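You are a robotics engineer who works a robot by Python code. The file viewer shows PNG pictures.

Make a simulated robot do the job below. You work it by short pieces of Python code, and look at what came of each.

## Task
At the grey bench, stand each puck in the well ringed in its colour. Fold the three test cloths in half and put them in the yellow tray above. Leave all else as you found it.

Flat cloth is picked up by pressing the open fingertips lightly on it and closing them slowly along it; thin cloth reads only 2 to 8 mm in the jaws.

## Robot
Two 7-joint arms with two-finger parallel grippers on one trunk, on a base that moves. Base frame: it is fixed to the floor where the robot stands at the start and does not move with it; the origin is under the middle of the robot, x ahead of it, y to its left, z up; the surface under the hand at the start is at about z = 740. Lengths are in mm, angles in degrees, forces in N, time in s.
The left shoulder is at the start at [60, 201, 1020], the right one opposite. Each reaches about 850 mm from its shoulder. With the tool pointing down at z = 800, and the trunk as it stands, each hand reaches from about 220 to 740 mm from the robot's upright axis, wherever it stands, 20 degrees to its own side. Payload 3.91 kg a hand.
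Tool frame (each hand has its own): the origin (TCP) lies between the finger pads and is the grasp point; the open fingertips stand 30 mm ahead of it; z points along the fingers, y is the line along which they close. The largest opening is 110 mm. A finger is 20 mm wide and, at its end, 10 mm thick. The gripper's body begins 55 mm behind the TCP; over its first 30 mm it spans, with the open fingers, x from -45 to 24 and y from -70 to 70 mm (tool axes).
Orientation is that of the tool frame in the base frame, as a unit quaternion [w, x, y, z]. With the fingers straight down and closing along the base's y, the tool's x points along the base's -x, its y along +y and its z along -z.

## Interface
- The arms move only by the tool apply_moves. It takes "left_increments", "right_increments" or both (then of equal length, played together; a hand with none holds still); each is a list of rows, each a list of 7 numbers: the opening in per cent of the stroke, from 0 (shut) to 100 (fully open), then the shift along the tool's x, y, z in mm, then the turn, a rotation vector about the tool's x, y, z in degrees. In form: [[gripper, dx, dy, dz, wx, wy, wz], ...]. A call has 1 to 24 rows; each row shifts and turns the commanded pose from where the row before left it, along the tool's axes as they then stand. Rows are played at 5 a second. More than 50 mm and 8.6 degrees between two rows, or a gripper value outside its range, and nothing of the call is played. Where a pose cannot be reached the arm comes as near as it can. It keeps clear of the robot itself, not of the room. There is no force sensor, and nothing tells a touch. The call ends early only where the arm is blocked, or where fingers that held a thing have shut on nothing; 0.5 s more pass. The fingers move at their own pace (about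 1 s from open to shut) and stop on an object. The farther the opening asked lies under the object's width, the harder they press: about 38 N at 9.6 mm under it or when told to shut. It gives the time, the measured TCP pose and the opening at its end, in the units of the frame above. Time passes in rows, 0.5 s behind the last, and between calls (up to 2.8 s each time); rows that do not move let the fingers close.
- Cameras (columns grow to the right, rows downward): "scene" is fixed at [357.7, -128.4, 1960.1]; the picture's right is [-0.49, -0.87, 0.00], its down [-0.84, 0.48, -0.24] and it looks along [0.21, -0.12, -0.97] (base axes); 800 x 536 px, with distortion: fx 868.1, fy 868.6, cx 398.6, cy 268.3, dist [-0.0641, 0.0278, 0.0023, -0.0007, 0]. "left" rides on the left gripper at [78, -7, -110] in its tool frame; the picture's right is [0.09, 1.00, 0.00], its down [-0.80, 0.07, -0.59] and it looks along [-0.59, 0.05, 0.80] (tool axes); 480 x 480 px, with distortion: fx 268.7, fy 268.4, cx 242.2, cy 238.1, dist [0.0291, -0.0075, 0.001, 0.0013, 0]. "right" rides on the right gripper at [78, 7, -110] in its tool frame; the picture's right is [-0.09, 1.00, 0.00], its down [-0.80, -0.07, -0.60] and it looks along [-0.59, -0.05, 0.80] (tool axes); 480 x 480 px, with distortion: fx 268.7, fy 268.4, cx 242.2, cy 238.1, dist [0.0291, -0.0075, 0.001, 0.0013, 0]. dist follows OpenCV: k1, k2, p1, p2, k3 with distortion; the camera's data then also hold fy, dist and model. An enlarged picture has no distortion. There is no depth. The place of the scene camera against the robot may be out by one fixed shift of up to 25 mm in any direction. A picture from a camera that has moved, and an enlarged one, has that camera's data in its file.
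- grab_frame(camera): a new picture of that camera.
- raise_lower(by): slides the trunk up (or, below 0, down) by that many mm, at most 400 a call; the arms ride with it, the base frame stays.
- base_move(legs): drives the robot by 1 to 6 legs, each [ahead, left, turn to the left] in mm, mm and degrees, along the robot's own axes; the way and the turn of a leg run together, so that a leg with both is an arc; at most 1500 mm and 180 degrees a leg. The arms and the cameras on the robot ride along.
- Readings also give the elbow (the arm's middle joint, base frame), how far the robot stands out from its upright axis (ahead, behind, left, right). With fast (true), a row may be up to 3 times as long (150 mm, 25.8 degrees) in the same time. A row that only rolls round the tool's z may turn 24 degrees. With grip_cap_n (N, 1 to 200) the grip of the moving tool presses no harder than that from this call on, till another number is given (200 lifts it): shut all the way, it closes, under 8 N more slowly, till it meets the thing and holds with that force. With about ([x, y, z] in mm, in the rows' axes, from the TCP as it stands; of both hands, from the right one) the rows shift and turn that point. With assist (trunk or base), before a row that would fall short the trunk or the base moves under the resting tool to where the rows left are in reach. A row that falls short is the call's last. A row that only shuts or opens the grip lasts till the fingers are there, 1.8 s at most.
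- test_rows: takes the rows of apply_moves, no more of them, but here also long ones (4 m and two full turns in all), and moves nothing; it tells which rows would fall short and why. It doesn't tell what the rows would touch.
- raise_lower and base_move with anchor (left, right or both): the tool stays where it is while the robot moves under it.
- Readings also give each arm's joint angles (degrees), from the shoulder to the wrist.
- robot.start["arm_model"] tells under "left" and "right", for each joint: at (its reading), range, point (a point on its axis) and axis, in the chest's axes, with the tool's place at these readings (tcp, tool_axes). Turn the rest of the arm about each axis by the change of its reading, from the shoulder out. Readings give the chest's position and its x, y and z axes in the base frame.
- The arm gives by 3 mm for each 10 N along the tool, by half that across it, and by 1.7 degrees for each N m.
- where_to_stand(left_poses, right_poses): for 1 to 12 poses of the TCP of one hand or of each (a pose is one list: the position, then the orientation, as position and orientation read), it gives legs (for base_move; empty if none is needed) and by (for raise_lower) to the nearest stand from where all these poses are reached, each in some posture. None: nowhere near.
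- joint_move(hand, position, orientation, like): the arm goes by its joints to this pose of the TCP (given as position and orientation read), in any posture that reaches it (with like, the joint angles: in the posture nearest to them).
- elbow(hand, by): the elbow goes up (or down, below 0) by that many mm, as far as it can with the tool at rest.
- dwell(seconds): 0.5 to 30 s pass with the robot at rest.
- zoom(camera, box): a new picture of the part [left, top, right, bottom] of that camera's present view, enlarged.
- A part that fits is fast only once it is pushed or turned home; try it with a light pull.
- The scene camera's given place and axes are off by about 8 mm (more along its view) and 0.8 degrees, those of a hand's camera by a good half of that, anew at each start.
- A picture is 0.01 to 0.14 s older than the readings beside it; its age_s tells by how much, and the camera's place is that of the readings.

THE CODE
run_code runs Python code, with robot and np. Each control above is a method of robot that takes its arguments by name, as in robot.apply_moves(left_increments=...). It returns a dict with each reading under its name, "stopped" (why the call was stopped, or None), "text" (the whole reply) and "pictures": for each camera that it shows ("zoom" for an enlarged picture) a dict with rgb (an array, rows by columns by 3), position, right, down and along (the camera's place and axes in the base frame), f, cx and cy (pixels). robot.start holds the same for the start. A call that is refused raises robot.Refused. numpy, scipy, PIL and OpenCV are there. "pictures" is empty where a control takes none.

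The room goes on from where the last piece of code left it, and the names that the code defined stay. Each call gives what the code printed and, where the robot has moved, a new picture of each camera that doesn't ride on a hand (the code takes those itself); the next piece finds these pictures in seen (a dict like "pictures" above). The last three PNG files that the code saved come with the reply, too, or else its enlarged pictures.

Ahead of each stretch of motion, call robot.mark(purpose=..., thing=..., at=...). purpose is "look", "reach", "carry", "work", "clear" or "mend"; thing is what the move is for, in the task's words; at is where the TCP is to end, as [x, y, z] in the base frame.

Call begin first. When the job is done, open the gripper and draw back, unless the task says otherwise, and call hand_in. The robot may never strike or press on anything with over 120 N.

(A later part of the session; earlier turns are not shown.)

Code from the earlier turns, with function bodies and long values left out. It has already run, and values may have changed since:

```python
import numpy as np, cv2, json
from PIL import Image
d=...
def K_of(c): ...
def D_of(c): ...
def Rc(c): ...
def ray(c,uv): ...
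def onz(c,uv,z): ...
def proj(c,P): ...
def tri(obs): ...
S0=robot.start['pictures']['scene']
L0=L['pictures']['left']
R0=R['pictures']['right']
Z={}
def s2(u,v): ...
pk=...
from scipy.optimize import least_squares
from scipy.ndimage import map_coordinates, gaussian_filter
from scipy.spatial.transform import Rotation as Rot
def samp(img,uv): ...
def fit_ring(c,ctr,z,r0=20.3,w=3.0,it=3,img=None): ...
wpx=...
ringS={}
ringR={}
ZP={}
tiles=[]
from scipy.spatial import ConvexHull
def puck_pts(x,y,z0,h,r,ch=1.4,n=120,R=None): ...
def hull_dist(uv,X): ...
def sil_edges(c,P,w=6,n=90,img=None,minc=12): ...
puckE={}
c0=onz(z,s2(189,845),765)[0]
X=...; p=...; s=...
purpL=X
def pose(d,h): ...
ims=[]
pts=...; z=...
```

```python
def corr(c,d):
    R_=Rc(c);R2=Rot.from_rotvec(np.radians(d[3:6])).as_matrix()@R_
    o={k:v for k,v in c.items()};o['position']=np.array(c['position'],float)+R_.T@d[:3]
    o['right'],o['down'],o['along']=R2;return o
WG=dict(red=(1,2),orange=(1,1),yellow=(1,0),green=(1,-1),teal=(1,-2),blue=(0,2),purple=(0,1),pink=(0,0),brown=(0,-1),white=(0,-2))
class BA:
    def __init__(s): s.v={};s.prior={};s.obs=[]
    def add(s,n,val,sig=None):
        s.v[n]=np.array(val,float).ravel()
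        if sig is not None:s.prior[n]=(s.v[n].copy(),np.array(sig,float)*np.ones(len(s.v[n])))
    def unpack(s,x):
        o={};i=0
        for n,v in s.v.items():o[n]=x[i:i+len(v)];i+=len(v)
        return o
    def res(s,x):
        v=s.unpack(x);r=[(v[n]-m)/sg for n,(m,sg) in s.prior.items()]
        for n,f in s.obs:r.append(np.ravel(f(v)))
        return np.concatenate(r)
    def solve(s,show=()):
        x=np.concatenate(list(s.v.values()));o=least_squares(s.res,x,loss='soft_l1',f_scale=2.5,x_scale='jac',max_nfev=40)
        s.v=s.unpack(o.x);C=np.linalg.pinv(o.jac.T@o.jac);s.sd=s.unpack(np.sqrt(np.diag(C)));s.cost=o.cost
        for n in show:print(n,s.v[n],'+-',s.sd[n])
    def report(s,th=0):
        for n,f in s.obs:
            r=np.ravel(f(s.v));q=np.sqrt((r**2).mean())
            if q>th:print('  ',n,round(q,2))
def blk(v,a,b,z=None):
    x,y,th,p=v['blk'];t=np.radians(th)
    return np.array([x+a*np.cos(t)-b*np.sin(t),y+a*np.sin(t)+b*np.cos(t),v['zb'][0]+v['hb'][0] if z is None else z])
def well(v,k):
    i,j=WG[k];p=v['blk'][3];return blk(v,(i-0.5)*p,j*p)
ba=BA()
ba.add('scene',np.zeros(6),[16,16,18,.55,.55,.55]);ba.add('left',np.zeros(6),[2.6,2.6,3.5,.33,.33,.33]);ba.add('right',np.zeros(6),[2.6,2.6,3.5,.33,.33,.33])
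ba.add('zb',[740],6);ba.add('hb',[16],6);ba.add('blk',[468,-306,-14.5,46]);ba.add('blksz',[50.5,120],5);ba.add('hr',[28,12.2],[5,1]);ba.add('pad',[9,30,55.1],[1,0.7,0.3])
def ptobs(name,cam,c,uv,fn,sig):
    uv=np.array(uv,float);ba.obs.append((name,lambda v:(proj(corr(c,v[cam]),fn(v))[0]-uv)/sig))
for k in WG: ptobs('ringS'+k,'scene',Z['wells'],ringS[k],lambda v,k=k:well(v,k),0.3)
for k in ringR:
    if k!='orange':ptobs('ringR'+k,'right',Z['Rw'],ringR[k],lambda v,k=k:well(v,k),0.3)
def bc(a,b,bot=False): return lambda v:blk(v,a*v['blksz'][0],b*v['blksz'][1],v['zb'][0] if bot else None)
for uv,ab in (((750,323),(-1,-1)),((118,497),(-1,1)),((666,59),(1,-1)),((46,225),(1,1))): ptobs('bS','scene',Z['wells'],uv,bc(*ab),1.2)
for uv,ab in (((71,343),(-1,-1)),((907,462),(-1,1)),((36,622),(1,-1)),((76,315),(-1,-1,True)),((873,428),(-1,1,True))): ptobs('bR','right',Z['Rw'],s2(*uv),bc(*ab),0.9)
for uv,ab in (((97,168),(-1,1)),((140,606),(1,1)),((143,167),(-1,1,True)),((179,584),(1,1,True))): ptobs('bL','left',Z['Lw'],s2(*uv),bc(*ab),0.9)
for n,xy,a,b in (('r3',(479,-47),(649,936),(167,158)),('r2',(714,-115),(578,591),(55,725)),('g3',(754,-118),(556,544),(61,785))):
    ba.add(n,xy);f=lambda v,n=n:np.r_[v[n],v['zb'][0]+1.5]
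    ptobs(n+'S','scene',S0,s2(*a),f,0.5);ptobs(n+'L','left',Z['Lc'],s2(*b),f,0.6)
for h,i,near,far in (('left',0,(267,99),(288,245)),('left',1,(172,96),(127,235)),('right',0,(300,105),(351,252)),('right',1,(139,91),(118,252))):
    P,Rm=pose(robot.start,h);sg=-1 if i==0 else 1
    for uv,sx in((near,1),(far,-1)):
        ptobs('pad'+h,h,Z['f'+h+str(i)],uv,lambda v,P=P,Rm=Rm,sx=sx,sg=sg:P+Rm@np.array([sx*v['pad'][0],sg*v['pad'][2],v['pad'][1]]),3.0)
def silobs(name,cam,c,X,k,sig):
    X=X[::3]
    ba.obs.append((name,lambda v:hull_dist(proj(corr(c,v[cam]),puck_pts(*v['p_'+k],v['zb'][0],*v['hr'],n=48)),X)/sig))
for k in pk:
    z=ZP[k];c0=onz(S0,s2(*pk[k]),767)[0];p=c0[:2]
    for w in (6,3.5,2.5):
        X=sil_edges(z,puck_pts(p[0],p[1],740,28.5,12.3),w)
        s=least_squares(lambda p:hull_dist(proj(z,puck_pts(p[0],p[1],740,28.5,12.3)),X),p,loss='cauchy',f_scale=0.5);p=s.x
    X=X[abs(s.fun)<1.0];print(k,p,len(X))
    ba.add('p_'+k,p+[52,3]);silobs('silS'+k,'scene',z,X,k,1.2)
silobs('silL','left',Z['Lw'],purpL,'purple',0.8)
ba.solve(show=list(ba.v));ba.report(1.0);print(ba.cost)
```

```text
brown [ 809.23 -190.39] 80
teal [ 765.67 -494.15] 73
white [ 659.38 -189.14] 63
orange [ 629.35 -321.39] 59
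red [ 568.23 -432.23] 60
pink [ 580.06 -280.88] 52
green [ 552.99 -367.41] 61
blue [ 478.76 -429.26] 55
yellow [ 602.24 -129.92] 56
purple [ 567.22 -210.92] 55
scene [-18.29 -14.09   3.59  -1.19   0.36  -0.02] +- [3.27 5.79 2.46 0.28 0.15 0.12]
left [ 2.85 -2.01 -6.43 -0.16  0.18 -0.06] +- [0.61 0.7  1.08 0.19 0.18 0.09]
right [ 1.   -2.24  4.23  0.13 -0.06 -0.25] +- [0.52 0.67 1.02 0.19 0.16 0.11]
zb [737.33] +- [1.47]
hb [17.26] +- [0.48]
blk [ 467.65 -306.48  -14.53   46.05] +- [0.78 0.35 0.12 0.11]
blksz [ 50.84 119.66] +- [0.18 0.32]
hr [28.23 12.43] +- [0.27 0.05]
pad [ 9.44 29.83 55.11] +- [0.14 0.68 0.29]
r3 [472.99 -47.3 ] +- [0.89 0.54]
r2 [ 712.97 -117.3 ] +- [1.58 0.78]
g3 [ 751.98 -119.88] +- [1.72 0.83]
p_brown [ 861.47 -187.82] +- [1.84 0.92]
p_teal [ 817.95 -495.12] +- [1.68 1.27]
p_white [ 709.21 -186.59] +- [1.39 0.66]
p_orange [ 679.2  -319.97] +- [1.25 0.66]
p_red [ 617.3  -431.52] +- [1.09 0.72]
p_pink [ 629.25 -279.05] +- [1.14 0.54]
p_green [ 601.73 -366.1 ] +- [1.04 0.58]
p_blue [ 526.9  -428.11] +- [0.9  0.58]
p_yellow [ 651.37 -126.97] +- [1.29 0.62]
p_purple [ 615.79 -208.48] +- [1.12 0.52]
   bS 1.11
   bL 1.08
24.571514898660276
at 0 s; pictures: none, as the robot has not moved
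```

```python
def SC(c=None): return corr(S0 if c is None else c,ba.v['scene'])
def HC(h,c): return corr(c,ba.v[h])
zb=ba.v['zb'][0]
B={k:onz(SC(),s2(*v),zb)[0] for k,v in pts.items()}
FLc=onz(HC('left',Z['Lc']),s2(908,378),zb)[0];FRc=onz(HC('right',R0),s2(368,314),zb)[0]
d=FLc-FRc;TH=np.degrees(np.arctan2(-d[0],d[1]));print('front',FLc,FRc,TH,np.linalg.norm(d))
for a,b in(('benchF2','benchF1'),('benchBack','benchFL')):
    d=B[b]-B[a];print(np.degrees(np.arctan2(-d[0],d[1])))
TH=-14.9
RB=Rot.from_euler('z',TH,degrees=True).as_matrix()
def toB(P): return np.array(P)@RB
def frB(P): return np.array(P,float)@RB.T
for k in B: print(k,toB(B[k]))
print('FL',toB(FLc),'FR',toB(FRc))
for k in pk: print(k,toB(np.r_[ba.v['p_'+k],zb]),' well',toB(well(ba.v,k)))
print('cam',toB(SC()['position']))
T=SC(Z['tray'])
for z in (1000,1050,1100,1150,1200,1250,1300):
    print(z,'shelf top corners',toB(onz(T,[(92,287),(776,113),(20,0),(738,0)],z))[:,:2].round().tolist(),'tray rim',toB(onz(T,[(108,212),(741,52),(51,0)],z+30))[:,:2].round().tolist())
c=HC('right',R0)
for z in(0,30,60):print('base',z,onz(c,[s2(620,0),s2(665,24),s2(865,0)],z).round().tolist())
print('legs',toB(onz(c,[s2(817,248),s2(455,182),s2(422,173)],0)))
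print('legs L',toB(onz(HC('left',L0),[s2(566,176),s2(192,30)],0)))
```

```text
Traceback (most recent call last):
  File "code8", line 5, in <module>
    B={k:onz(SC(),s2(*v),zb)[0] for k,v in pts.items()}
                                           ^^^^^^^^^
AttributeError: 'list' object has no attribute 'items'
at 0 s; pictures: none, as the robot has not moved
```

```python
for n,box in dict(shL=[190,0,390,134],shR=[470,0,670,134],wl=[470,320,603,409]).items():
    z=robot.zoom(camera='scene',box=box)['pictures']['zoom']; Z[n]=z
    Image.fromarray(z['rgb']).save(n+'.png')
```

```text
at 0 s; pictures: shL.png, shR.png, wl.png
```

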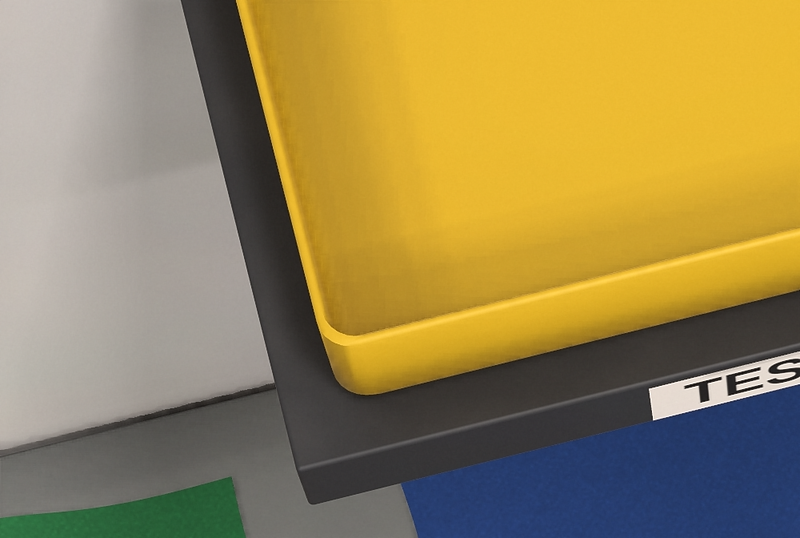

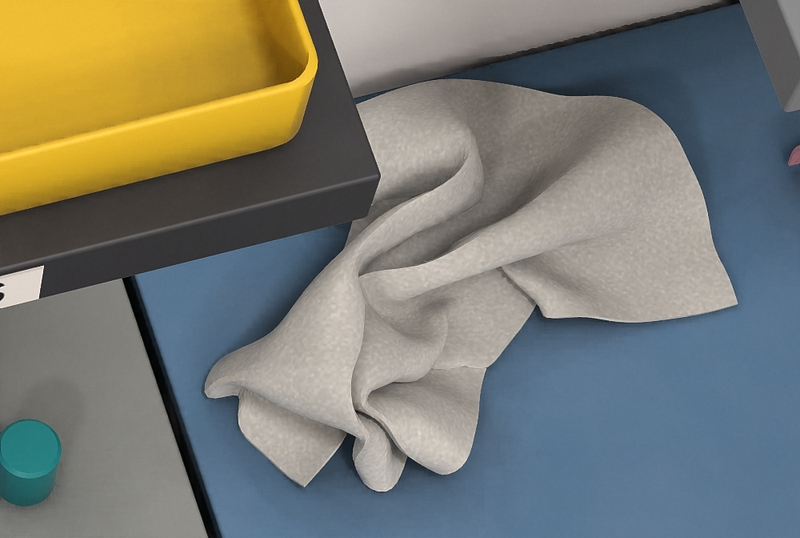

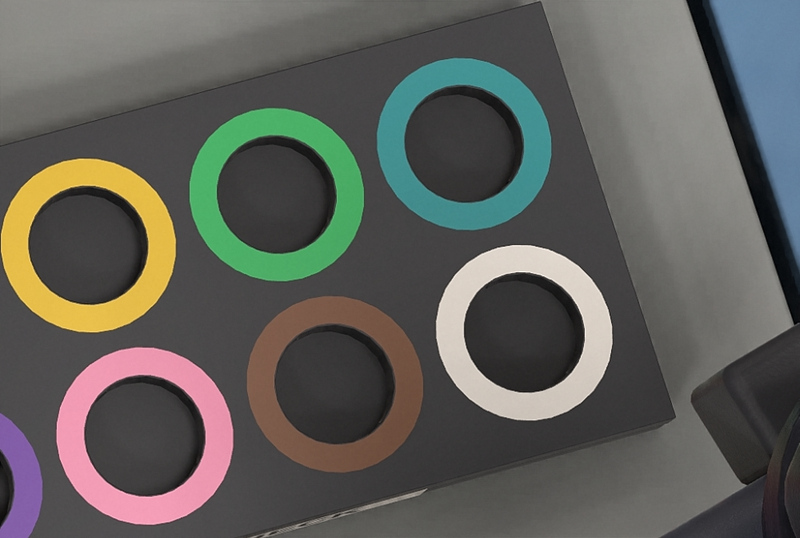

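```python
SP=dict(benchFL=(138,290),benchL=(240,920),benchF1=(500,1003),benchF2=(1140,838),benchR1=(1003,140),benchR2=(1200,740),benchBack=(512,195),
 g1=(178,313),g2=(494,239),g3=(556,544),g4=(222,625),r1=(242,673),r2=(578,591),r3=(649,936),b3=(963,438),b4=(637,517),b1=(581,241),b2=(889,170))
zb=ba.v['zb'][0]
B={k:onz(SC(),s2(*v),zb)[0] for k,v in SP.items()}
FLc=onz(HC('left',Z['Lc']),s2(908,378),zb)[0];FRc=onz(HC('right',R0),s2(368,314),zb)[0]
d=FLc-FRc;TH=np.degrees(np.arctan2(-d[0],d[1]));print('front',FLc,FRc,TH,np.linalg.norm(d))
for a,b in(('benchF2','benchF1'),('benchBack','benchFL')):
    d=B[b]-B[a];print(np.degrees(np.arctan2(-d[0],d[1])))
TH=-14.9
RB=Rot.from_euler('z',TH,degrees=True).as_matrix()
def toB(P): return np.array(P)@RB
def frB(P): return np.array(P,float)@RB.T
for k in B: print(k,toB(B[k]))
print('FL',toB(FLc),'FR',toB(FRc))
for k in pk: print(k,toB(np.r_[ba.v['p_'+k],zb]),' well',toB(well(ba.v,k)))
print('cam',toB(SC()['position']))
T=SC(Z['tray'])
for z in (1000,1050,1100,1150,1200,1250,1300):
    print(z,'shelf top corners',toB(onz(T,[(92,287),(776,113),(20,0),(738,0)],z))[:,:2].round().tolist(),'tray rim',toB(onz(T,[(108,212),(741,52),(51,0)],z+30))[:,:2].round().tolist())
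c=HC('right',R0)
for z in(0,30,60):print('base',z,onz(c,[s2(620,0),s2(665,24),s2(865,0)],z).round().tolist())
print('legs',toB(onz(c,[s2(817,248),s2(455,182),s2(422,173)],0)))
print('legs L',toB(onz(HC('left',L0),[s2(566,176),s2(192,30)],0)))
def onu(c,uv,u):
    d=toB(ray(c,uv));p=toB(c['position']);return p+d*((u-p[0])/d[:,0])[:,None]
print('shadow on wall',onu(SC(Z['shL']),[(216,160),(70,196),(130,10),(182,0)],1035))
c=SC(Z['wl']);print('well inner',np.linalg.norm(np.diff(onz(c,[(464,332),(584,332)],zb+17),axis=0)))
c=HC('right',Z['Rw'])
top=onz(c,s2(158,482),zb+17.2)[0];d=ray(c,s2(158,468))[0];t=(top[0]-c['position'][0])/d[0];print('well floor z',c['position'][2]+t*d[2])
```

```text
front [521.37 216.79 737.33] [ 350.   -438.76  737.33] -14.649732839840299 677.583331095435
-15.434094619528016
-14.45118409777809
benchFL [1037.91  345.93  737.33]
benchL [550.79 349.98 737.33]
benchF1 [451.14 185.96 737.33]
benchF2 [ 446.88 -270.55  737.33]
benchR1 [ 988.06 -330.78  737.33]
benchR2 [ 501.6  -332.49  737.33]
benchBack [1040.23   50.24  737.33]
g1 [1010.8   318.73  737.33]
g2 [1007.39   71.41  737.33]
g3 [758.07  77.61 737.33]
g4 [760.97 326.17 737.33]
r1 [722.35 318.04 737.33]
r2 [719.6   69.82 737.33]
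r3 [469.18  76.69 737.33]
b3 [ 760.48 -232.04  737.33]
b4 [762.86  15.65 737.33]
b1 [988.32   6.96 737.33]
b2 [ 985.63 -237.63  737.33]
FL [448.09 343.56 737.33] FR [ 451.05 -334.01  737.33]
brown [880.8   40.01 737.33]  well [ 508.   -222.12  754.59]
teal [ 917.76 -268.15  737.33]  well [ 554.35 -267.87  754.59]
white [733.34   2.05 737.33]  well [ 508.3  -268.17  754.59]
orange [ 738.64 -134.57  737.33]  well [ 553.45 -129.73  754.59]
red [ 707.5  -258.29  737.33]  well [553.16 -83.68 754.59]
pink [ 679.85 -107.87  737.33]  well [ 507.7  -176.07  754.59]
green [ 675.63 -199.07  737.33]  well [ 554.05 -221.82  754.59]
blue [ 619.27 -278.23  737.33]  well [507.11 -83.98 754.59]
yellow [662.12  44.79 737.33]  well [ 553.75 -175.78  754.59]
purple [648.69 -43.13 737.33]  well [ 507.41 -130.03  754.59]
cam [ 397.4   -18.12 1960.  ]
1000 shelf top corners [[872.0, 31.0], [877.0, -351.0], [1051.0, 33.0], [949.0, -352.0]] tray rim [[896.0, 12.0], [901.0, -333.0], [1026.0, 15.0]]
1050 shelf top corners [[847.0, 28.0], [852.0, -334.0], [1017.0, 30.0], [920.0, -334.0]] tray rim [[870.0, 11.0], [874.0, -317.0], [993.0, 13.0]]
1100 shelf top corners [[822.0, 26.0], [827.0, -316.0], [983.0, 27.0], [891.0, -317.0]] tray rim [[843.0, 9.0], [847.0, -300.0], [959.0, 11.0]]
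1150 shelf top corners [[798.0, 23.0], [802.0, -299.0], [949.0, 25.0], [863.0, -300.0]] tray rim [[816.0, 7.0], [820.0, -283.0], [925.0, 10.0]]
1200 shelf top corners [[773.0, 21.0], [777.0, -282.0], [915.0, 22.0], [834.0, -282.0]] tray rim [[789.0, 6.0], [793.0, -266.0], [891.0, 8.0]]
1250 shelf top corners [[748.0, 18.0], [752.0, -264.0], [881.0, 19.0], [805.0, -265.0]] tray rim [[762.0, 4.0], [766.0, -249.0], [857.0, 6.0]]
1300 shelf top corners [[724.0, 16.0], [727.0, -247.0], [847.0, 17.0], [777.0, -247.0]] tray rim [[735.0, 3.0], [739.0, -232.0], [824.0, 4.0]]
base 0 [[201.0, -180.0, 0.0], [233.0, -116.0, 0.0], [235.0, 152.0, 0.0]]
base 30 [[203.0, -186.0, 30.0], [234.0, -124.0, 30.0], [236.0, 136.0, 30.0]]
base 60 [[205.0, -192.0, 60.0], [235.0, -132.0, 60.0], [237.0, 120.0, 60.0]]
legs [[ 493.5   314.37    0.  ]
 [ 493.98 -315.96    0.  ]
 [ 490.27 -369.88    0.  ]]
legs L [[ 487.13  312.28    0.  ]
 [ 504.23 -301.05    0.  ]]
shadow on wall [[1035.     38.78  916.06]
 [1035.     89.85  915.04]
 [1035.     48.79 1011.77]
 [1035.     32.3  1010.7 ]]
well inner 27.91707270116863
well floor z 747.5184453032946
at 0 s; pictures: none, as the robot has not moved
```

```python
from scipy.spatial.transform import Slerp
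R00=np.diag([-1.,1,-1])
def RT(yaw=0,tilt=0,base=None):
    return (Rot.from_euler('z',(TH if base is None else base)+yaw,degrees=True)*Rot.from_euler('y',-tilt,degrees=True)).as_matrix()@R00
def quat(Rm):
    q=Rot.from_matrix(Rm).as_quat();return [q[3],q[0],q[1],q[2]]
last=robot.start
GR={'left':100.,'right':100.}
def cur(h): return pose(last,h)
def dense(W,rad=40,n=60):
    """W: list of (P,R[,rad]); polyline with rounded corners -> dense P, dense param"""
    Ps=[np.array(w[0],float) for w in W];N=len(Ps)
    Ls=[max(np.linalg.norm(Ps[i+1]-Ps[i]),1e-6) for i in range(N-1)]
    out=[(Ps[0],0.)]
    def line(a,sa,b,sb):
        for t in np.linspace(0,1,n)[1:]:out.append((a+(b-a)*t,sa+(sb-sa)*t))
    a,sa=Ps[0],0.
    for i in range(1,N-1):
        r=W[i][2] if len(W[i])>2 else rad
        r1,r2=(r if np.ndim(r) else (r,r))
        f1=min(r1/Ls[i-1],1.0 if i==1 else 0.5);f2=min(r2/Ls[i],1.0 if i==N-2 else 0.5)
        b=Ps[i]+(Ps[i-1]-Ps[i])*f1;c=Ps[i]+(Ps[i+1]-Ps[i])*f2
        line(a,sa,b,i-f1)
        for t in np.linspace(0,1,n)[1:]:out.append(((1-t)**2*b+2*t*(1-t)*Ps[i]+t*t*c,(1-t)**2*(i-f1)+2*t*(1-t)*i+t*t*(i+f2)))
        a,sa=c,i+f2
    line(a,sa,Ps[-1],N-1.)
    s=np.clip([o[1] for o in out],0,N-1)
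    return np.array([o[0] for o in out]),Slerp(np.arange(N),Rot.from_matrix([w[1] for w in W]))(s),s
def timing(cost,v0=0.35,v1=0.2,acc=0.3):
    """cost: cumulative cost in full rows; returns cost values at each row with ease in/out"""
    T=cost[-1]
    for n in range(1,200):
        st=np.minimum(1,np.minimum(v0+acc*np.arange(n),v1+acc*np.arange(n)[::-1]))
        if st.sum()>=T:break
    return np.cumsum(st*T/st.sum())
def stepcost(P,Rr,v,w):
    return np.maximum(np.linalg.norm(np.diff(P,axis=0),axis=1)/v,np.degrees((Rr[:-1].inv()*Rr[1:]).magnitude())/w)+1e-9
def plan(h,W,v=45,w=7.8,start=None,**kw):
    P,Rr,s=dense([start or cur(h)]+list(W));c=np.r_[0,np.cumsum(stepcost(P,Rr,v,w))]
    t=np.clip(timing(c,**kw),0,c[-1]);Pn=np.stack([np.interp(t,c,P[:,k]) for k in range(3)],1)
    return list(zip(Pn,Slerp(c,Rr)(t).as_matrix()))
def torows(start,poses,g):
    P,Rm=start;rows=[];g=np.broadcast_to(g,(len(poses),))
    for (Q,Rn),gg in zip(poses,g):
        rows.append([float(gg),*map(float,Rm.T@(Q-P)),*map(float,np.degrees(Rot.from_matrix(Rm.T@Rn).as_rotvec()))]);P,Rm=Q,Rn
    return rows
def show(r):
    s=f"t={r['t']} stopped={r['stopped']}"
    for h in('left','right'):s+=f"\n {h}: B{toB(r[h+'_position'])} w={r[h+'_gripper_width']} q={r[h+'_joint angles']} elbowB={toB(r[h+'_elbow']).round()}"
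    print(s)
CMD={}
def play(poses,g,start=None,test=False,**kw):
    """poses,g: dicts by hand"""
    global last
    rows={h:torows((start or {}).get(h) or cur(h),poses[h],g[h]) for h in poses};n=len(next(iter(rows.values())))
    if test:
        r=robot.test_rows(**{h+'_increments':rows[h][:24] for h in rows});print(n,'rows:',r['text']);return r
    for i in range(0,n,24):
        last=robot.apply_moves(**{h+'_increments':rows[h][i:i+24] for h in rows},**kw)
        if last['stopped']:print('STOPPED',last['text']);break
    for h in poses:CMD[h]=poses[h][-1];GR[h]=rows[h][-1][0]
    return last
# arm model
AM=robot.start['arm_model']
def fk(h,q):
    m=AM[h];Rm=np.eye(3);t=np.zeros(3);pts_=[]
    for i in range(7):
        p=np.array(m['point'][i]);a=np.array(m['axis'][i]);a=a/np.linalg.norm(a);pts_.append(Rm@p+t)
        Ri=Rot.from_rotvec(a*np.radians(q[i]-m['at'][i])).as_matrix();t=t+Rm@(p-Ri@p);Rm=Rm@Ri
    return np.array(pts_),Rm@np.array(m['tcp'])+t,Rm@np.array(m['tool_axes']).T
def armB(r,h):
    p,t,_=fk(h,r[h+'_joint angles']);A=np.array(r['chest axes']);return toB(np.vstack([p,t])@A+r['chest position'])
pl=plan('left',[(np.array([470,250,1290.]),RT(-45,35,base=0))])
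play({'left':pl},{'left':100},test=True)
c=HC('left',L0);print('far left things',toB(onz(c,[s2(857,540),s2(803,530),s2(955,560)],0)))
```

```text
12 rows: every row is in reach
far left things [[1006.25 1395.43    0.  ]
 [1024.98 1240.55    0.  ]
 [ 976.54 1690.76    0.  ]]
at 0 s; pictures: scene
```

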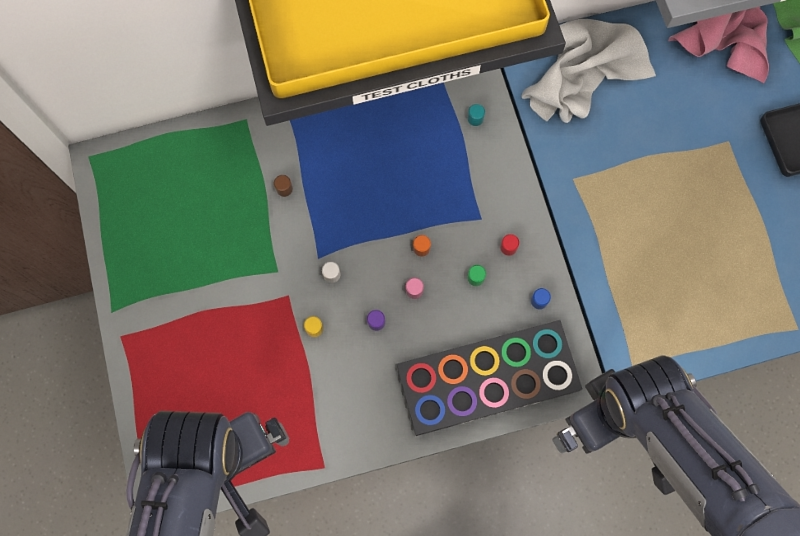

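```python
robot.mark(purpose='look',thing='shelf with the yellow tray',at=[470,250,1290])
r=play({'left':pl},{'left':100});show(r);print(r['left_position'],r['left_orientation'],quat(pl[-1][1]))
L1=robot.grab_frame(camera='left')['pictures']['left'];Image.fromarray(L1['rgb']).resize((960,960),Image.LANCZOS).save('a.png')
```

```text
t=3.5 stopped=None
 left: B[ 388.54  363.74 1290.  ] w=110.2 q=[-5.0, 6.5, -0.6, 60.5, 3.9, 88.7, -44.0] elbowB=[  14.  328. 1337.]
 right: B[ 429.3  -282.61  884.8 ] w=110.2 q=[25.3, 13.4, -2.5, 116.5, -25.3, 43.5, -10.2] elbowB=[ 216. -301. 1317.]
[469.0, 251.6, 1290.0] [0.277, 0.363, 0.882, -0.116] [np.float64(0.27781593346944067), np.float64(0.3649716762170989), np.float64(0.8811195706053618), np.float64(-0.11507512748638381)]
at 4 s; pictures: scene, a.png
```

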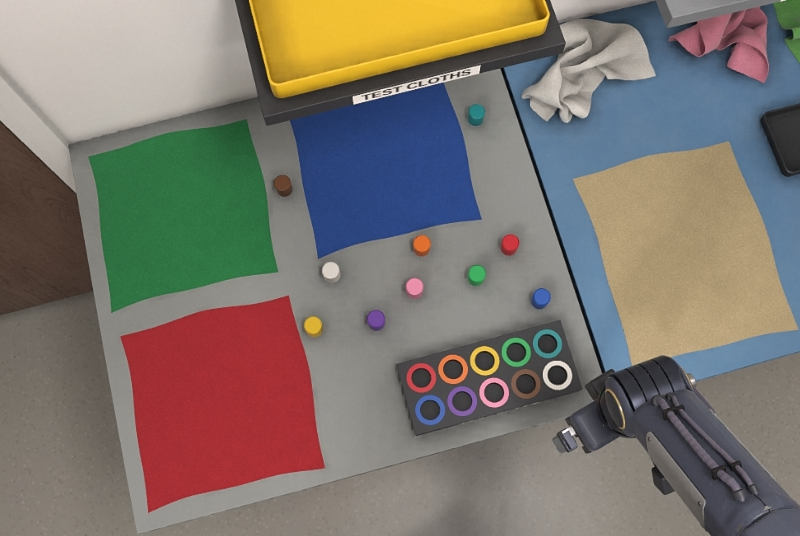

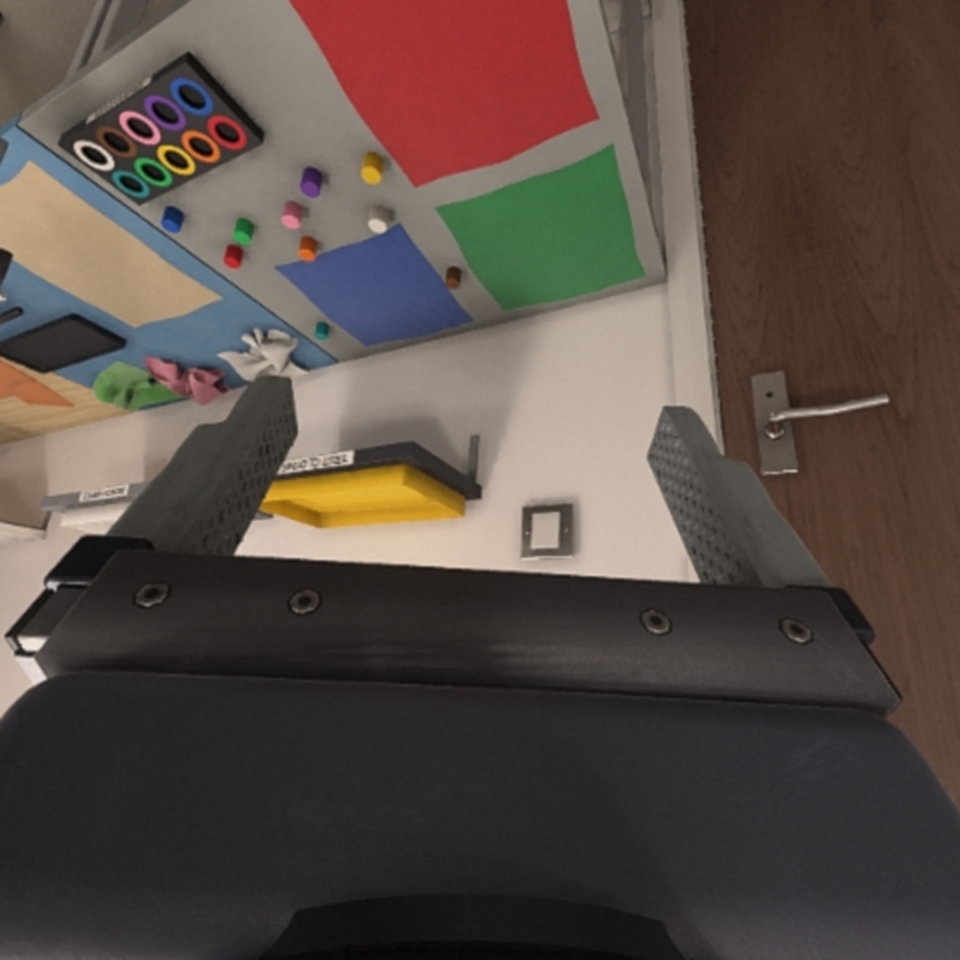

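```python
S1=seen['scene']
for n,(cam,box) in dict(L1s=('left',[120,170,260,310]),L1b=('left',[10,10,190,190]),L1c=('left',[130,0,350,200])).items():
    z=robot.zoom(camera=cam,box=box)['pictures']['zoom']; Z[n]=z
    Image.fromarray(z['rgb']).resize((960,960),Image.LANCZOS).save(n+'.png')
```

```text
at 4 s; pictures: L1s.png, L1b.png, L1c.png
```

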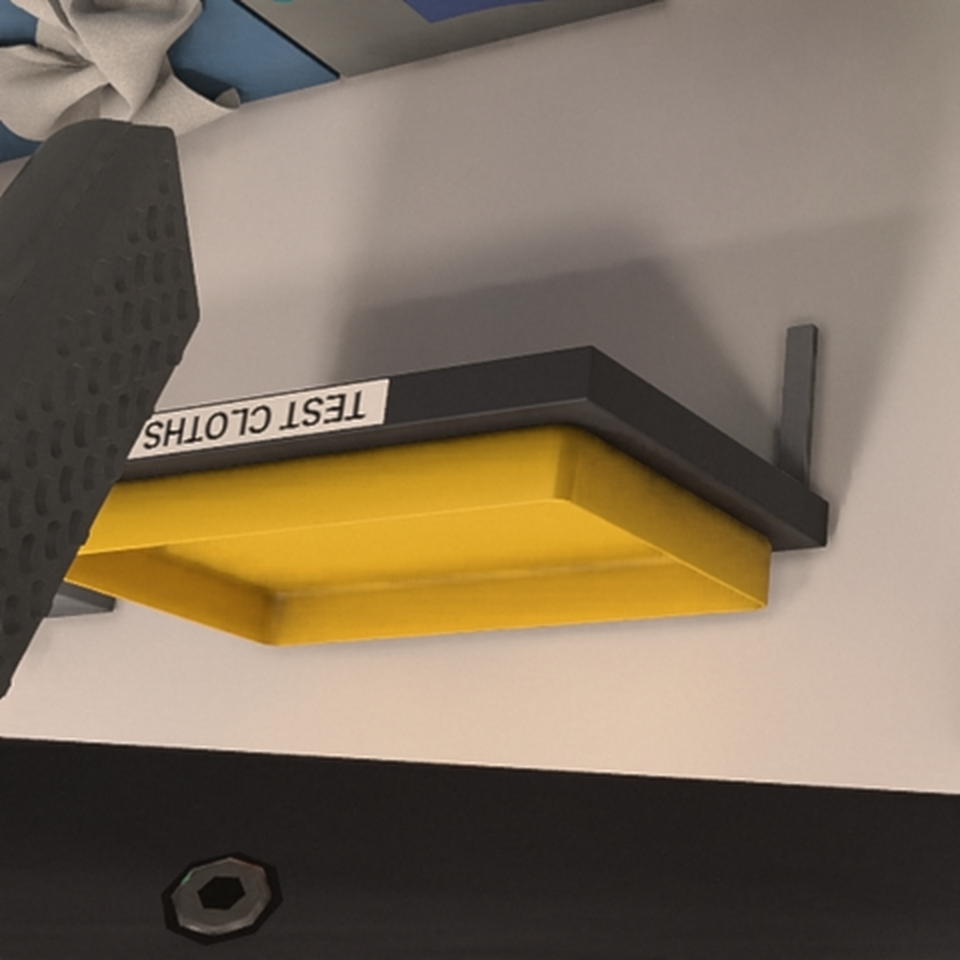

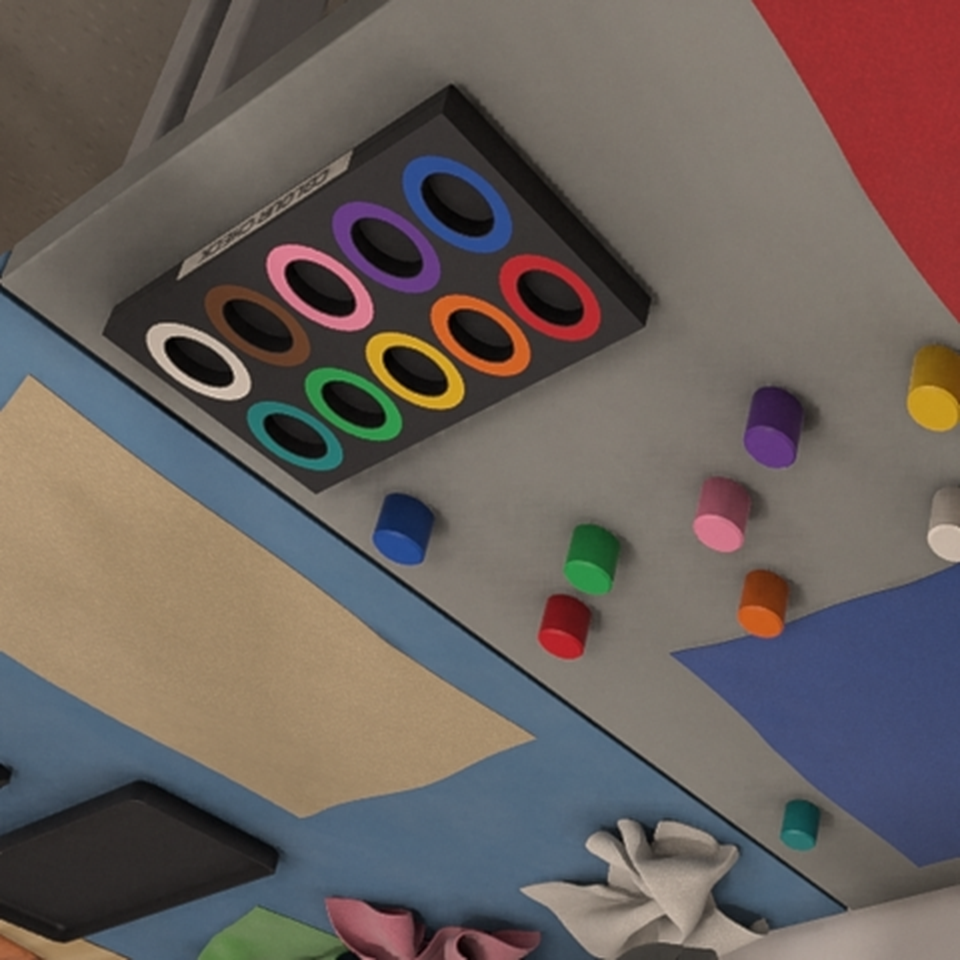

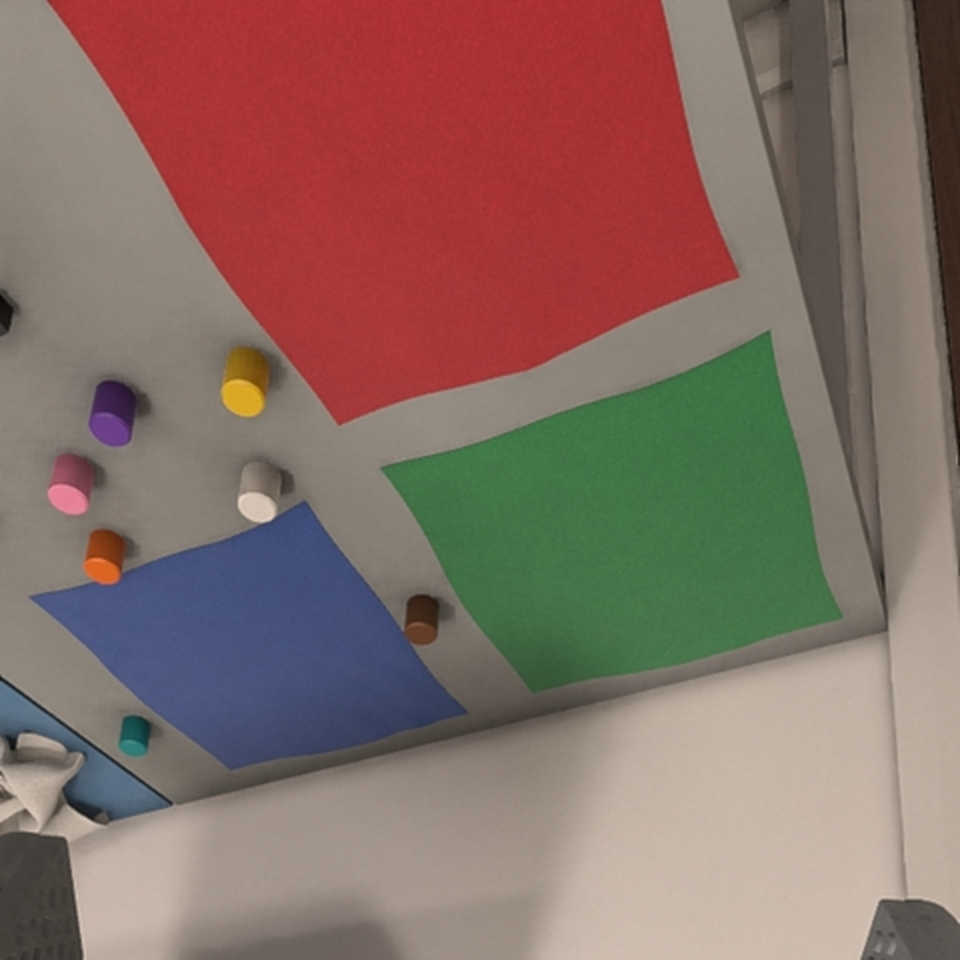

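```python
def add_ring(h,c,ks,sig=0.4,extra=None):
    cc=HC(h,c)
    for k in ks:
        w=well(ba.v,k);ctr,r,sd,n=fit_ring(cc,w,w[2],r0=20.5)
        print(' ring',k,'d',ctr-w[:2],'r',round(r,2),'sd',round(sd,2),n)
        if n>=36 and sd<0.25: ptobs('ring'+k,h,c,proj(cc,[*ctr,w[2]])[0],lambda v,k=k:well(v,k),sig)
add_ring('left',Z['L1b'],WG,0.5)
ba.add('r1',B['r1'][:2]);ba.add('g4',B['g4'][:2]);ba.add('g1',B['g1'][:2]);ba.add('g2',B['g2'][:2]);ba.add('b3',B['b3'][:2]);ba.add('b4',B['b4'][:2])
for n,b in dict(r2=(339,425),r1=(739,277),g4=(771,330),g3=(380,467),g1=(843,619),g2=(533,692),b4=(306,501),b3=(29,597)).items():
    f=lambda v,n=n:np.r_[v[n],v['zb'][0]+1.5]
    if n not in('r2','g3'):ptobs(n+'S','scene',S0,s2(*SP[n]),f,0.5)
    ptobs(n+'L1','left',Z['L1c'],s2(*b),f,0.8)
ba.solve(show=['scene','left','right','zb','hb','blk','hr']);ba.report(1.2)
c=HC('left',Z['L1s']);T=SC(Z['tray']);zb=ba.v['zb'][0]
for n,a,b in (('shelf top FL',(92,287),(587,399)),('shelf bot FL',(99,303),(592,346)),('label top L',(292,238),(386,423)),('label bot L',(294,255),(389,379)),('rim FL',(112,211),(565,499))):
    P,e=tri([(T,a),(c,s2(*b))]);print(n,toB(P),e[0])
print('blue far corners',toB(onz(HC('left',Z['L1c']),[s2(467,713),s2(231,769)],zb+1.5)),'back',toB(onz(HC('left',Z['L1c']),[s2(886,631),s2(174,804)],zb)))
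```

```text
ring red d [-1.39 -2.38] r 20.68 sd 0.06 72
 ring orange d [-1.53 -2.47] r 20.71 sd 0.07 72
 ring yellow d [-1.68 -2.51] r 20.75 sd 0.09 72
 ring green d [-1.84 -2.55] r 20.72 sd 0.11 72
 ring teal d [-2.01 -2.6 ] r 20.68 sd 0.11 72
 ring blue d [-1.34 -2.39] r 20.63 sd 0.05 72
 ring purple d [-1.52 -2.46] r 20.61 sd 0.07 72
 ring pink d [-1.67 -2.53] r 20.71 sd 0.09 72
 ring brown d [-1.83 -2.62] r 20.59 sd 0.08 72
 ring white d [-1.97 -2.68] r 20.77 sd 0.11 72
scene [-15.43 -11.95   1.01  -1.29   0.5   -0.01] +- [2.73 5.03 1.45 0.24 0.12 0.09]
left [ 2.27 -1.83 -7.53 -0.16 -0.   -0.14] +- [0.27 0.39 0.89 0.08 0.07 0.05]
right [ 1.09 -1.87  3.32  0.06 -0.03 -0.21] +- [0.51 0.62 0.91 0.16 0.16 0.09]
zb [737.07] +- [1.12]
hb [17.93] +- [0.41]
blk [ 467.31 -306.4   -14.5    46.1 ] +- [0.46 0.33 0.08 0.05]
hr [28.22 12.47] +- [0.27 0.03]
   bS 1.25
shelf top FL [ 834.43   27.39 1076.55] 0.37757426618851453
shelf bot FL [ 836.05   26.7  1053.33] 0.1814066124346346
label top L [ 835.73  -74.1  1074.42] 0.18892310378891866
label bot L [ 835.36  -74.49 1054.96] 0.5821077536090458
rim FL [ 853.79    7.94 1110.27] 0.3712244915592363
blue far corners [[1012.19   10.77  738.57]
 [1007.7  -234.2   738.57]] back [[1039.75  347.33  737.07]
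 [1039.79 -329.4   737.07]]
at 4 s; pictures: none, as the robot has not moved
```

```python
print('rim',toB(onz(c,[s2(565,499),s2(766,606),s2(270,645),s2(66,578)],1111)))
print('rim S',toB(onz(T,[(112,211),(741,52),(51,0),(420,133)],1111)))
print('shelf back',toB(onz(c,s2(826,545),1076.5)),'shelf R',toB(onz(T,(776,113),1076.5)))
print('tray floor back',onu(c,[s2(500,572),s2(275,597)],1028))
print('bracket',onu(c,[s2(803,326)],1040))
print('switch',onu(HC('left',L1),[s2(523,504),s2(573,558)],1040),'handle',onu(HC('left',L1),[s2(775,418),s2(888,400)],990))
def ik(h,P,Rm,stand,dz=0,q0=None,el=None):
    """P in bench coords, Rm in base frame; stand=(ub,vb,heading rel. bench)"""
    Rh=Rot.from_euler('z',TH+stand[2],degrees=True).as_matrix();o=frB([stand[0],stand[1],1019.7+dz])
    Pt=Rh.T@(frB(P)-o);Rt=Rh.T@Rm;m=AM[h];lo,hi=np.array(m['range']).T
    q0=np.array(m['at'] if q0 is None else q0,float)
    def f(q):
        p,t,R_=fk(h,q);return np.r_[t-Pt,3*np.degrees(Rot.from_matrix(R_.T@Rt).as_rotvec()),0.02*(q-q0)*[1,0.3,2,0.3,0.5,0.3,0.1]]
    s=least_squares(f,np.clip(q0,lo+1,hi-1),bounds=(lo,hi));p,t,_=fk(h,s.x)
    return s.x,np.linalg.norm(s.fun[:6]),toB(np.vstack([p,t])@Rh.T+o)
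def shelfgap(A):
    """least distance of forearm/wrist axis points to the shelf box"""
    S=np.vstack([A[3]+(A[5]-A[3])*t for t in np.linspace(0,1,30)]+[A[5]+(A[7]-A[5])*t for t in np.linspace(0,.7,15)])
    lo=np.array([834,-326,1053]);hi=np.array([1040,28,1077])
    return np.linalg.norm(np.maximum(0,np.maximum(lo-S,S-hi)),axis=1).min()
st=(205,-80,0)
for dz in(0,60):
  for n,h,P,ya,ti in (('teal','right',(900,-268,776),0,35),('tealwell','right',(537,-268,785),0,35),('brown','right',(869,28,776),45,35),('brownwell','right',(496,-234,785),45,35),('whitewell','right',(508,-268,790),45,0),('bluewell','right',(507,-84,790),45,0),('white','right',(733,2,781),45,0),
     ('blueR','right',(885,-215,767),90,0),('blueL','left',(885,-8,767),-90,0)):
    q,e,A=ik(h,P,RT(ya,ti),st,dz);print(dz,n,q.round(),round(e,1),'elbow',A[3].round(),'wrist',A[5].round(),'gap',round(shelfgap(A)))
```

```text
rim [[ 852.48    9.3  1111.  ]
 [1024.46    9.69 1111.  ]
 [1026.45 -303.18 1111.  ]
 [ 884.84 -305.2  1111.  ]]
rim S [[ 853.09    7.66 1111.  ]
 [ 857.59 -307.06 1111.  ]
 [ 972.42   12.09 1111.  ]
 [ 855.34 -144.85 1111.  ]]
shelf back [[1043.81   30.37 1076.5 ]] shelf R [[ 838.93 -325.41 1076.5 ]]
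tray floor back [[1028.   -152.95 1080.29]
 [1028.   -306.44 1082.83]]
bracket [[1040.     12.17  958.41]]
switch [[1040.    107.38 1092.33]
 [1040.    189.87 1182.52]] handle [[ 990.    470.41 1021.16]
 [ 990.    586.75 1016.82]]
0 teal [  0.  64.  -3.  72. -63.  15.  50.] 0.0 elbow [ 567. -332. 1160.] wrist [ 782. -268.  944.] gap 114
0 tealwell [  5.  47.   1. 150.  17. -56. -26.] 0.0 elbow [ 509. -380. 1230.] wrist [ 419. -268.  953.] gap 358
0 brown [-18.  78.   4.  56. -15.  22. -19.] 0.0 elbow [ 578. -209. 1119.] wrist [786. -55. 944.] gap 114
0 brownwell [ 20.  41.  -1. 150. -26. -35. -46.] 0.0 elbow [ 471. -440. 1234.] wrist [ 413. -317.  953.] gap 394
0 whitewell [  1.  34.   1. 136. -65.  23.  19.] 0.0 elbow [ 454. -378. 1282.] wrist [ 508. -268.  995.] gap 331
0 bluewell [-29.  50.   8. 122. -50.  29.  38.] 0.0 elbow [ 489. -235. 1267.] wrist [507. -84. 995.] gap 330
0 white [-26.  73.   4.  65. -26.  55.   0.] 0.0 elbow [ 553. -181. 1163.] wrist [733.   2. 986.] gap 121
0 blueR [ -4.  82.  -0.  31. -21.  71. -78.] 0.0 elbow [ 597. -274. 1075.] wrist [ 885. -215.  972.] gap 59
0 blueL [-11.  87.  -6.  23. -15.  74. -75.] 0.0 elbow [ 595.   69. 1057.] wrist [885.  -8. 972.] gap 63
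60 teal [  2.  72.  -3.  69. -76.  12.  64.] 0.0 elbow [ 584. -327. 1177.] wrist [ 782. -268.  944.] gap 110
60 tealwell [ 12.  63.   0. 144.  10. -66. -26.] 0.0 elbow [ 558. -391. 1204.] wrist [ 419. -268.  953.] gap 311
60 brown [-16.  86.   4.  52. -14.  18. -22.] 0.0 elbow [ 588. -202. 1135.] wrist [786. -55. 944.] gap 112
60 brownwell [ 26.  57.  -2. 144. -25. -44. -54.] 0.0 elbow [ 520. -458. 1210.] wrist [ 413. -317.  953.] gap 361
60 whitewell [  6.  48.   2. 133. -96.  22.  47.] 0.0 elbow [ 512. -383. 1285.] wrist [ 508. -268.  995.] gap 325
60 bluewell [-26.  61.   7. 120. -69.  25.  54.] 0.0 elbow [ 528. -212. 1279.] wrist [507. -84. 995.] gap 320
60 white [-24.  80.   4.  62. -28.  51.   1.] 0.0 elbow [ 566. -172. 1184.] wrist [733.   2. 986.] gap 121
60 blueR [ -2.  89.  -1.  25. -21.  68. -79.] 0.0 elbow [ 601. -269. 1089.] wrist [ 885. -215.  972.] gap 56
60 blueL [ -8.  96.  -6.  15. -15.  73. -76.] 0.0 elbow [ 596.   63. 1064.] wrist [885.  -8. 972.] gap 62
at 4 s; pictures: none, as the robot has not moved
```

```python
def leg_to(ub,vb,hd=0):
    x,y,h=last['robot x, y, heading'];tg=frB([ub,vb,0])[:2]-[x,y];th=np.radians(TH+hd-h);hr=np.radians(h)
    d=np.array([[np.cos(hr),np.sin(hr)],[-np.sin(hr),np.cos(hr)]])@tg
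    if abs(th)>1e-3:
        V=np.array([[np.sin(th),-(1-np.cos(th))],[1-np.cos(th),np.sin(th)]])/th;d=np.linalg.solve(V,d)
    return [float(d[0]),float(d[1]),float(np.degrees(th))]
def stand():
    x,y,h=last['robot x, y, heading'];b=toB([x,y,0]);return (b[0],b[1],h-TH)
lg=leg_to(205,-80);print(lg)
robot.mark(purpose='reach',thing='pucks on the grey bench',at=[float(x) for x in frB([550,-465,884])])
last=robot.base_move(legs=[lg]);show(last);print(stand(),last['stands out'],last['chest position'])
R2=robot.grab_frame(camera='right')['pictures']['right'];L2=robot.grab_frame(camera='left')['pictures']['left']
Image.fromarray(np.hstack([L2['rgb'],R2['rgb']])).resize((1600,800),Image.LANCZOS).save('a.png')
```

```text
[196.08314709857882, -107.0723398993854, -14.900000000000002]
t=5.6 stopped=None
 left: B[ 676.48  172.13 1290.3 ] w=110.2 q=[-5.1, 6.5, -0.6, 60.4, 3.9, 88.7, -43.9] elbowB=[ 305.  233. 1337.]
 right: B[ 552.55 -462.68  884.6 ] w=110.2 q=[25.3, 13.4, -2.5, 116.5, -25.3, 43.5, -10.2] elbowB=[ 341. -426. 1317.]
(np.float64(210.26080336525783), np.float64(-79.30147897861927), 0.40000000000000036) [530.0, 290.0, 380.0, 450.0] [182.0, -132.3, 1019.7]
at 6 s; pictures: scene, a.png
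```

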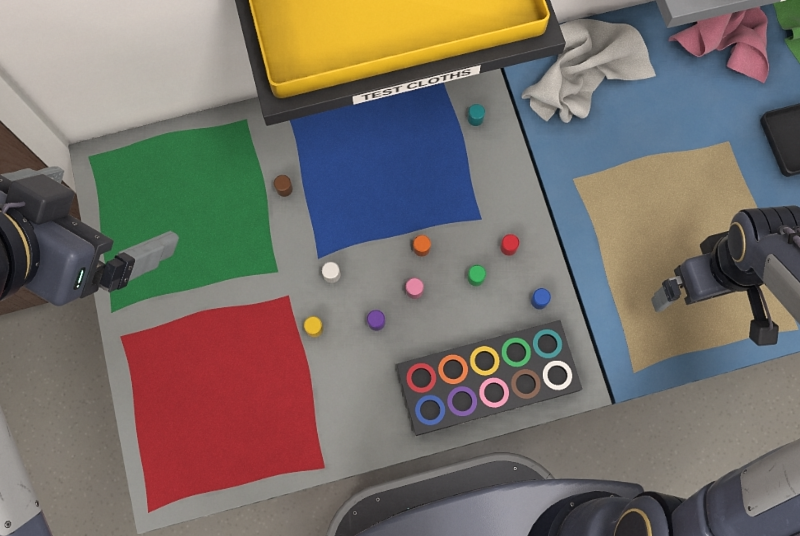

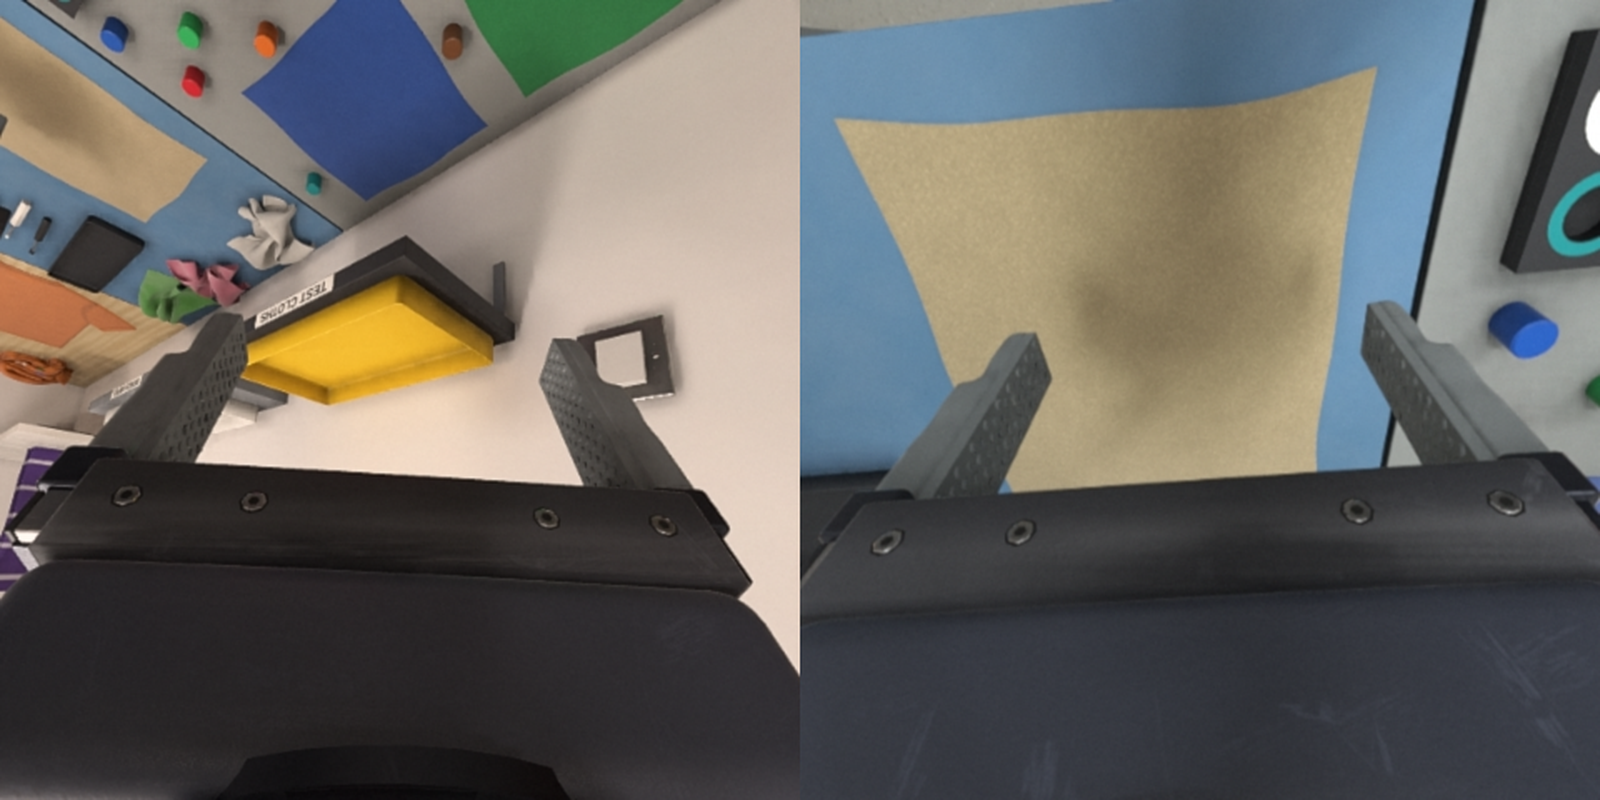

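```python
def fit_puck(h,c,xy,z0=None,ws=(8,5,3),R=None,mask=None):
    cc=HC(h,c);p=np.array(xy[:2],float);z0=ba.v['zb'][0] if z0 is None else z0;hh,rr=ba.v['hr']
    for w in ws:
        X=sil_edges(cc,puck_pts(p[0],p[1],z0,hh,rr),w)
        if mask is not None:X=X[mask(X)]
        s=least_squares(lambda p:hull_dist(proj(cc,puck_pts(p[0],p[1],z0,hh,rr)),X),p,loss='cauchy',f_scale=0.5);p=s.x
    return p,X,s.fun
def zoom_at(h,c,P,half=45):
    u=proj(HC(h,c),P)[0];u=np.clip(u,half,479-half)
    return robot.zoom(camera=h,box=[int(u[0]-half),int(u[1]-half),int(u[0]+half),int(u[1]+half)])['pictures']['zoom']
for h,cam,ks in (('right',R2,['blue']),('left',L2,['blue','green','red','orange','teal','brown'])):
    for k in ks:
        z=zoom_at(h,cam,np.r_[ba.v['p_'+k],zb+14]);p,X,f=fit_puck(h,z,ba.v['p_'+k],ws=(14,8,5))
        print(h,k,p-ba.v['p_'+k],len(X),np.median(abs(f)).round(2))
def V(P): return [float(x) for x in P]
def pct(mm): return 100*mm/110.2
GH=13.5   # fingertip height over the bench at the grasp
Rv=RT(45,0)
P=np.r_[ba.v['p_blue'],zb+30+GH]
robot.mark(purpose='reach',thing='blue puck',at=V(P))
pl=plan('right',[(P+[0,0,75],Rv,(70,35)),(P+[0,0,35],Rv)])
g=np.interp(np.arange(len(pl)),[-1,len(pl)-3],[100,pct(46)])
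r=play({'right':pl},{'right':g});show(r);print(np.array(r['right_position'])-pl[-1][0])
R3=robot.grab_frame(camera='right')['pictures']['right'];Image.fromarray(R3['rgb']).resize((960,960),Image.LANCZOS).save('a.png')
```

```text
right blue [-0.84 -0.26] 90 0.34
left blue [-0.63 -0.27] 90 0.22
left green [-0.48 -0.36] 90 0.42
left red [-0.48 -0.32] 90 0.29
left orange [-0.2  -0.41] 90 0.35
left teal [-0.16 -0.38] 90 0.25
left brown [ 0.3  -0.72] 90 0.22
t=8.4 stopped=None
 left: B[ 675.84  173.   1290.3 ] w=110.2 q=[-5.1, 6.4, -0.6, 60.5, 3.9, 88.7, -43.9] elbowB=[ 304.  233. 1337.]
 right: B[ 618.66 -278.28  816.1 ] w=46.2 q=[4.1, 35.9, 5.6, 115.4, -41.6, 36.7, -8.7] elbowB=[ 467. -388. 1272.]
[-0.5   0.32  0.53]
at 8 s; pictures: scene, a.png
```

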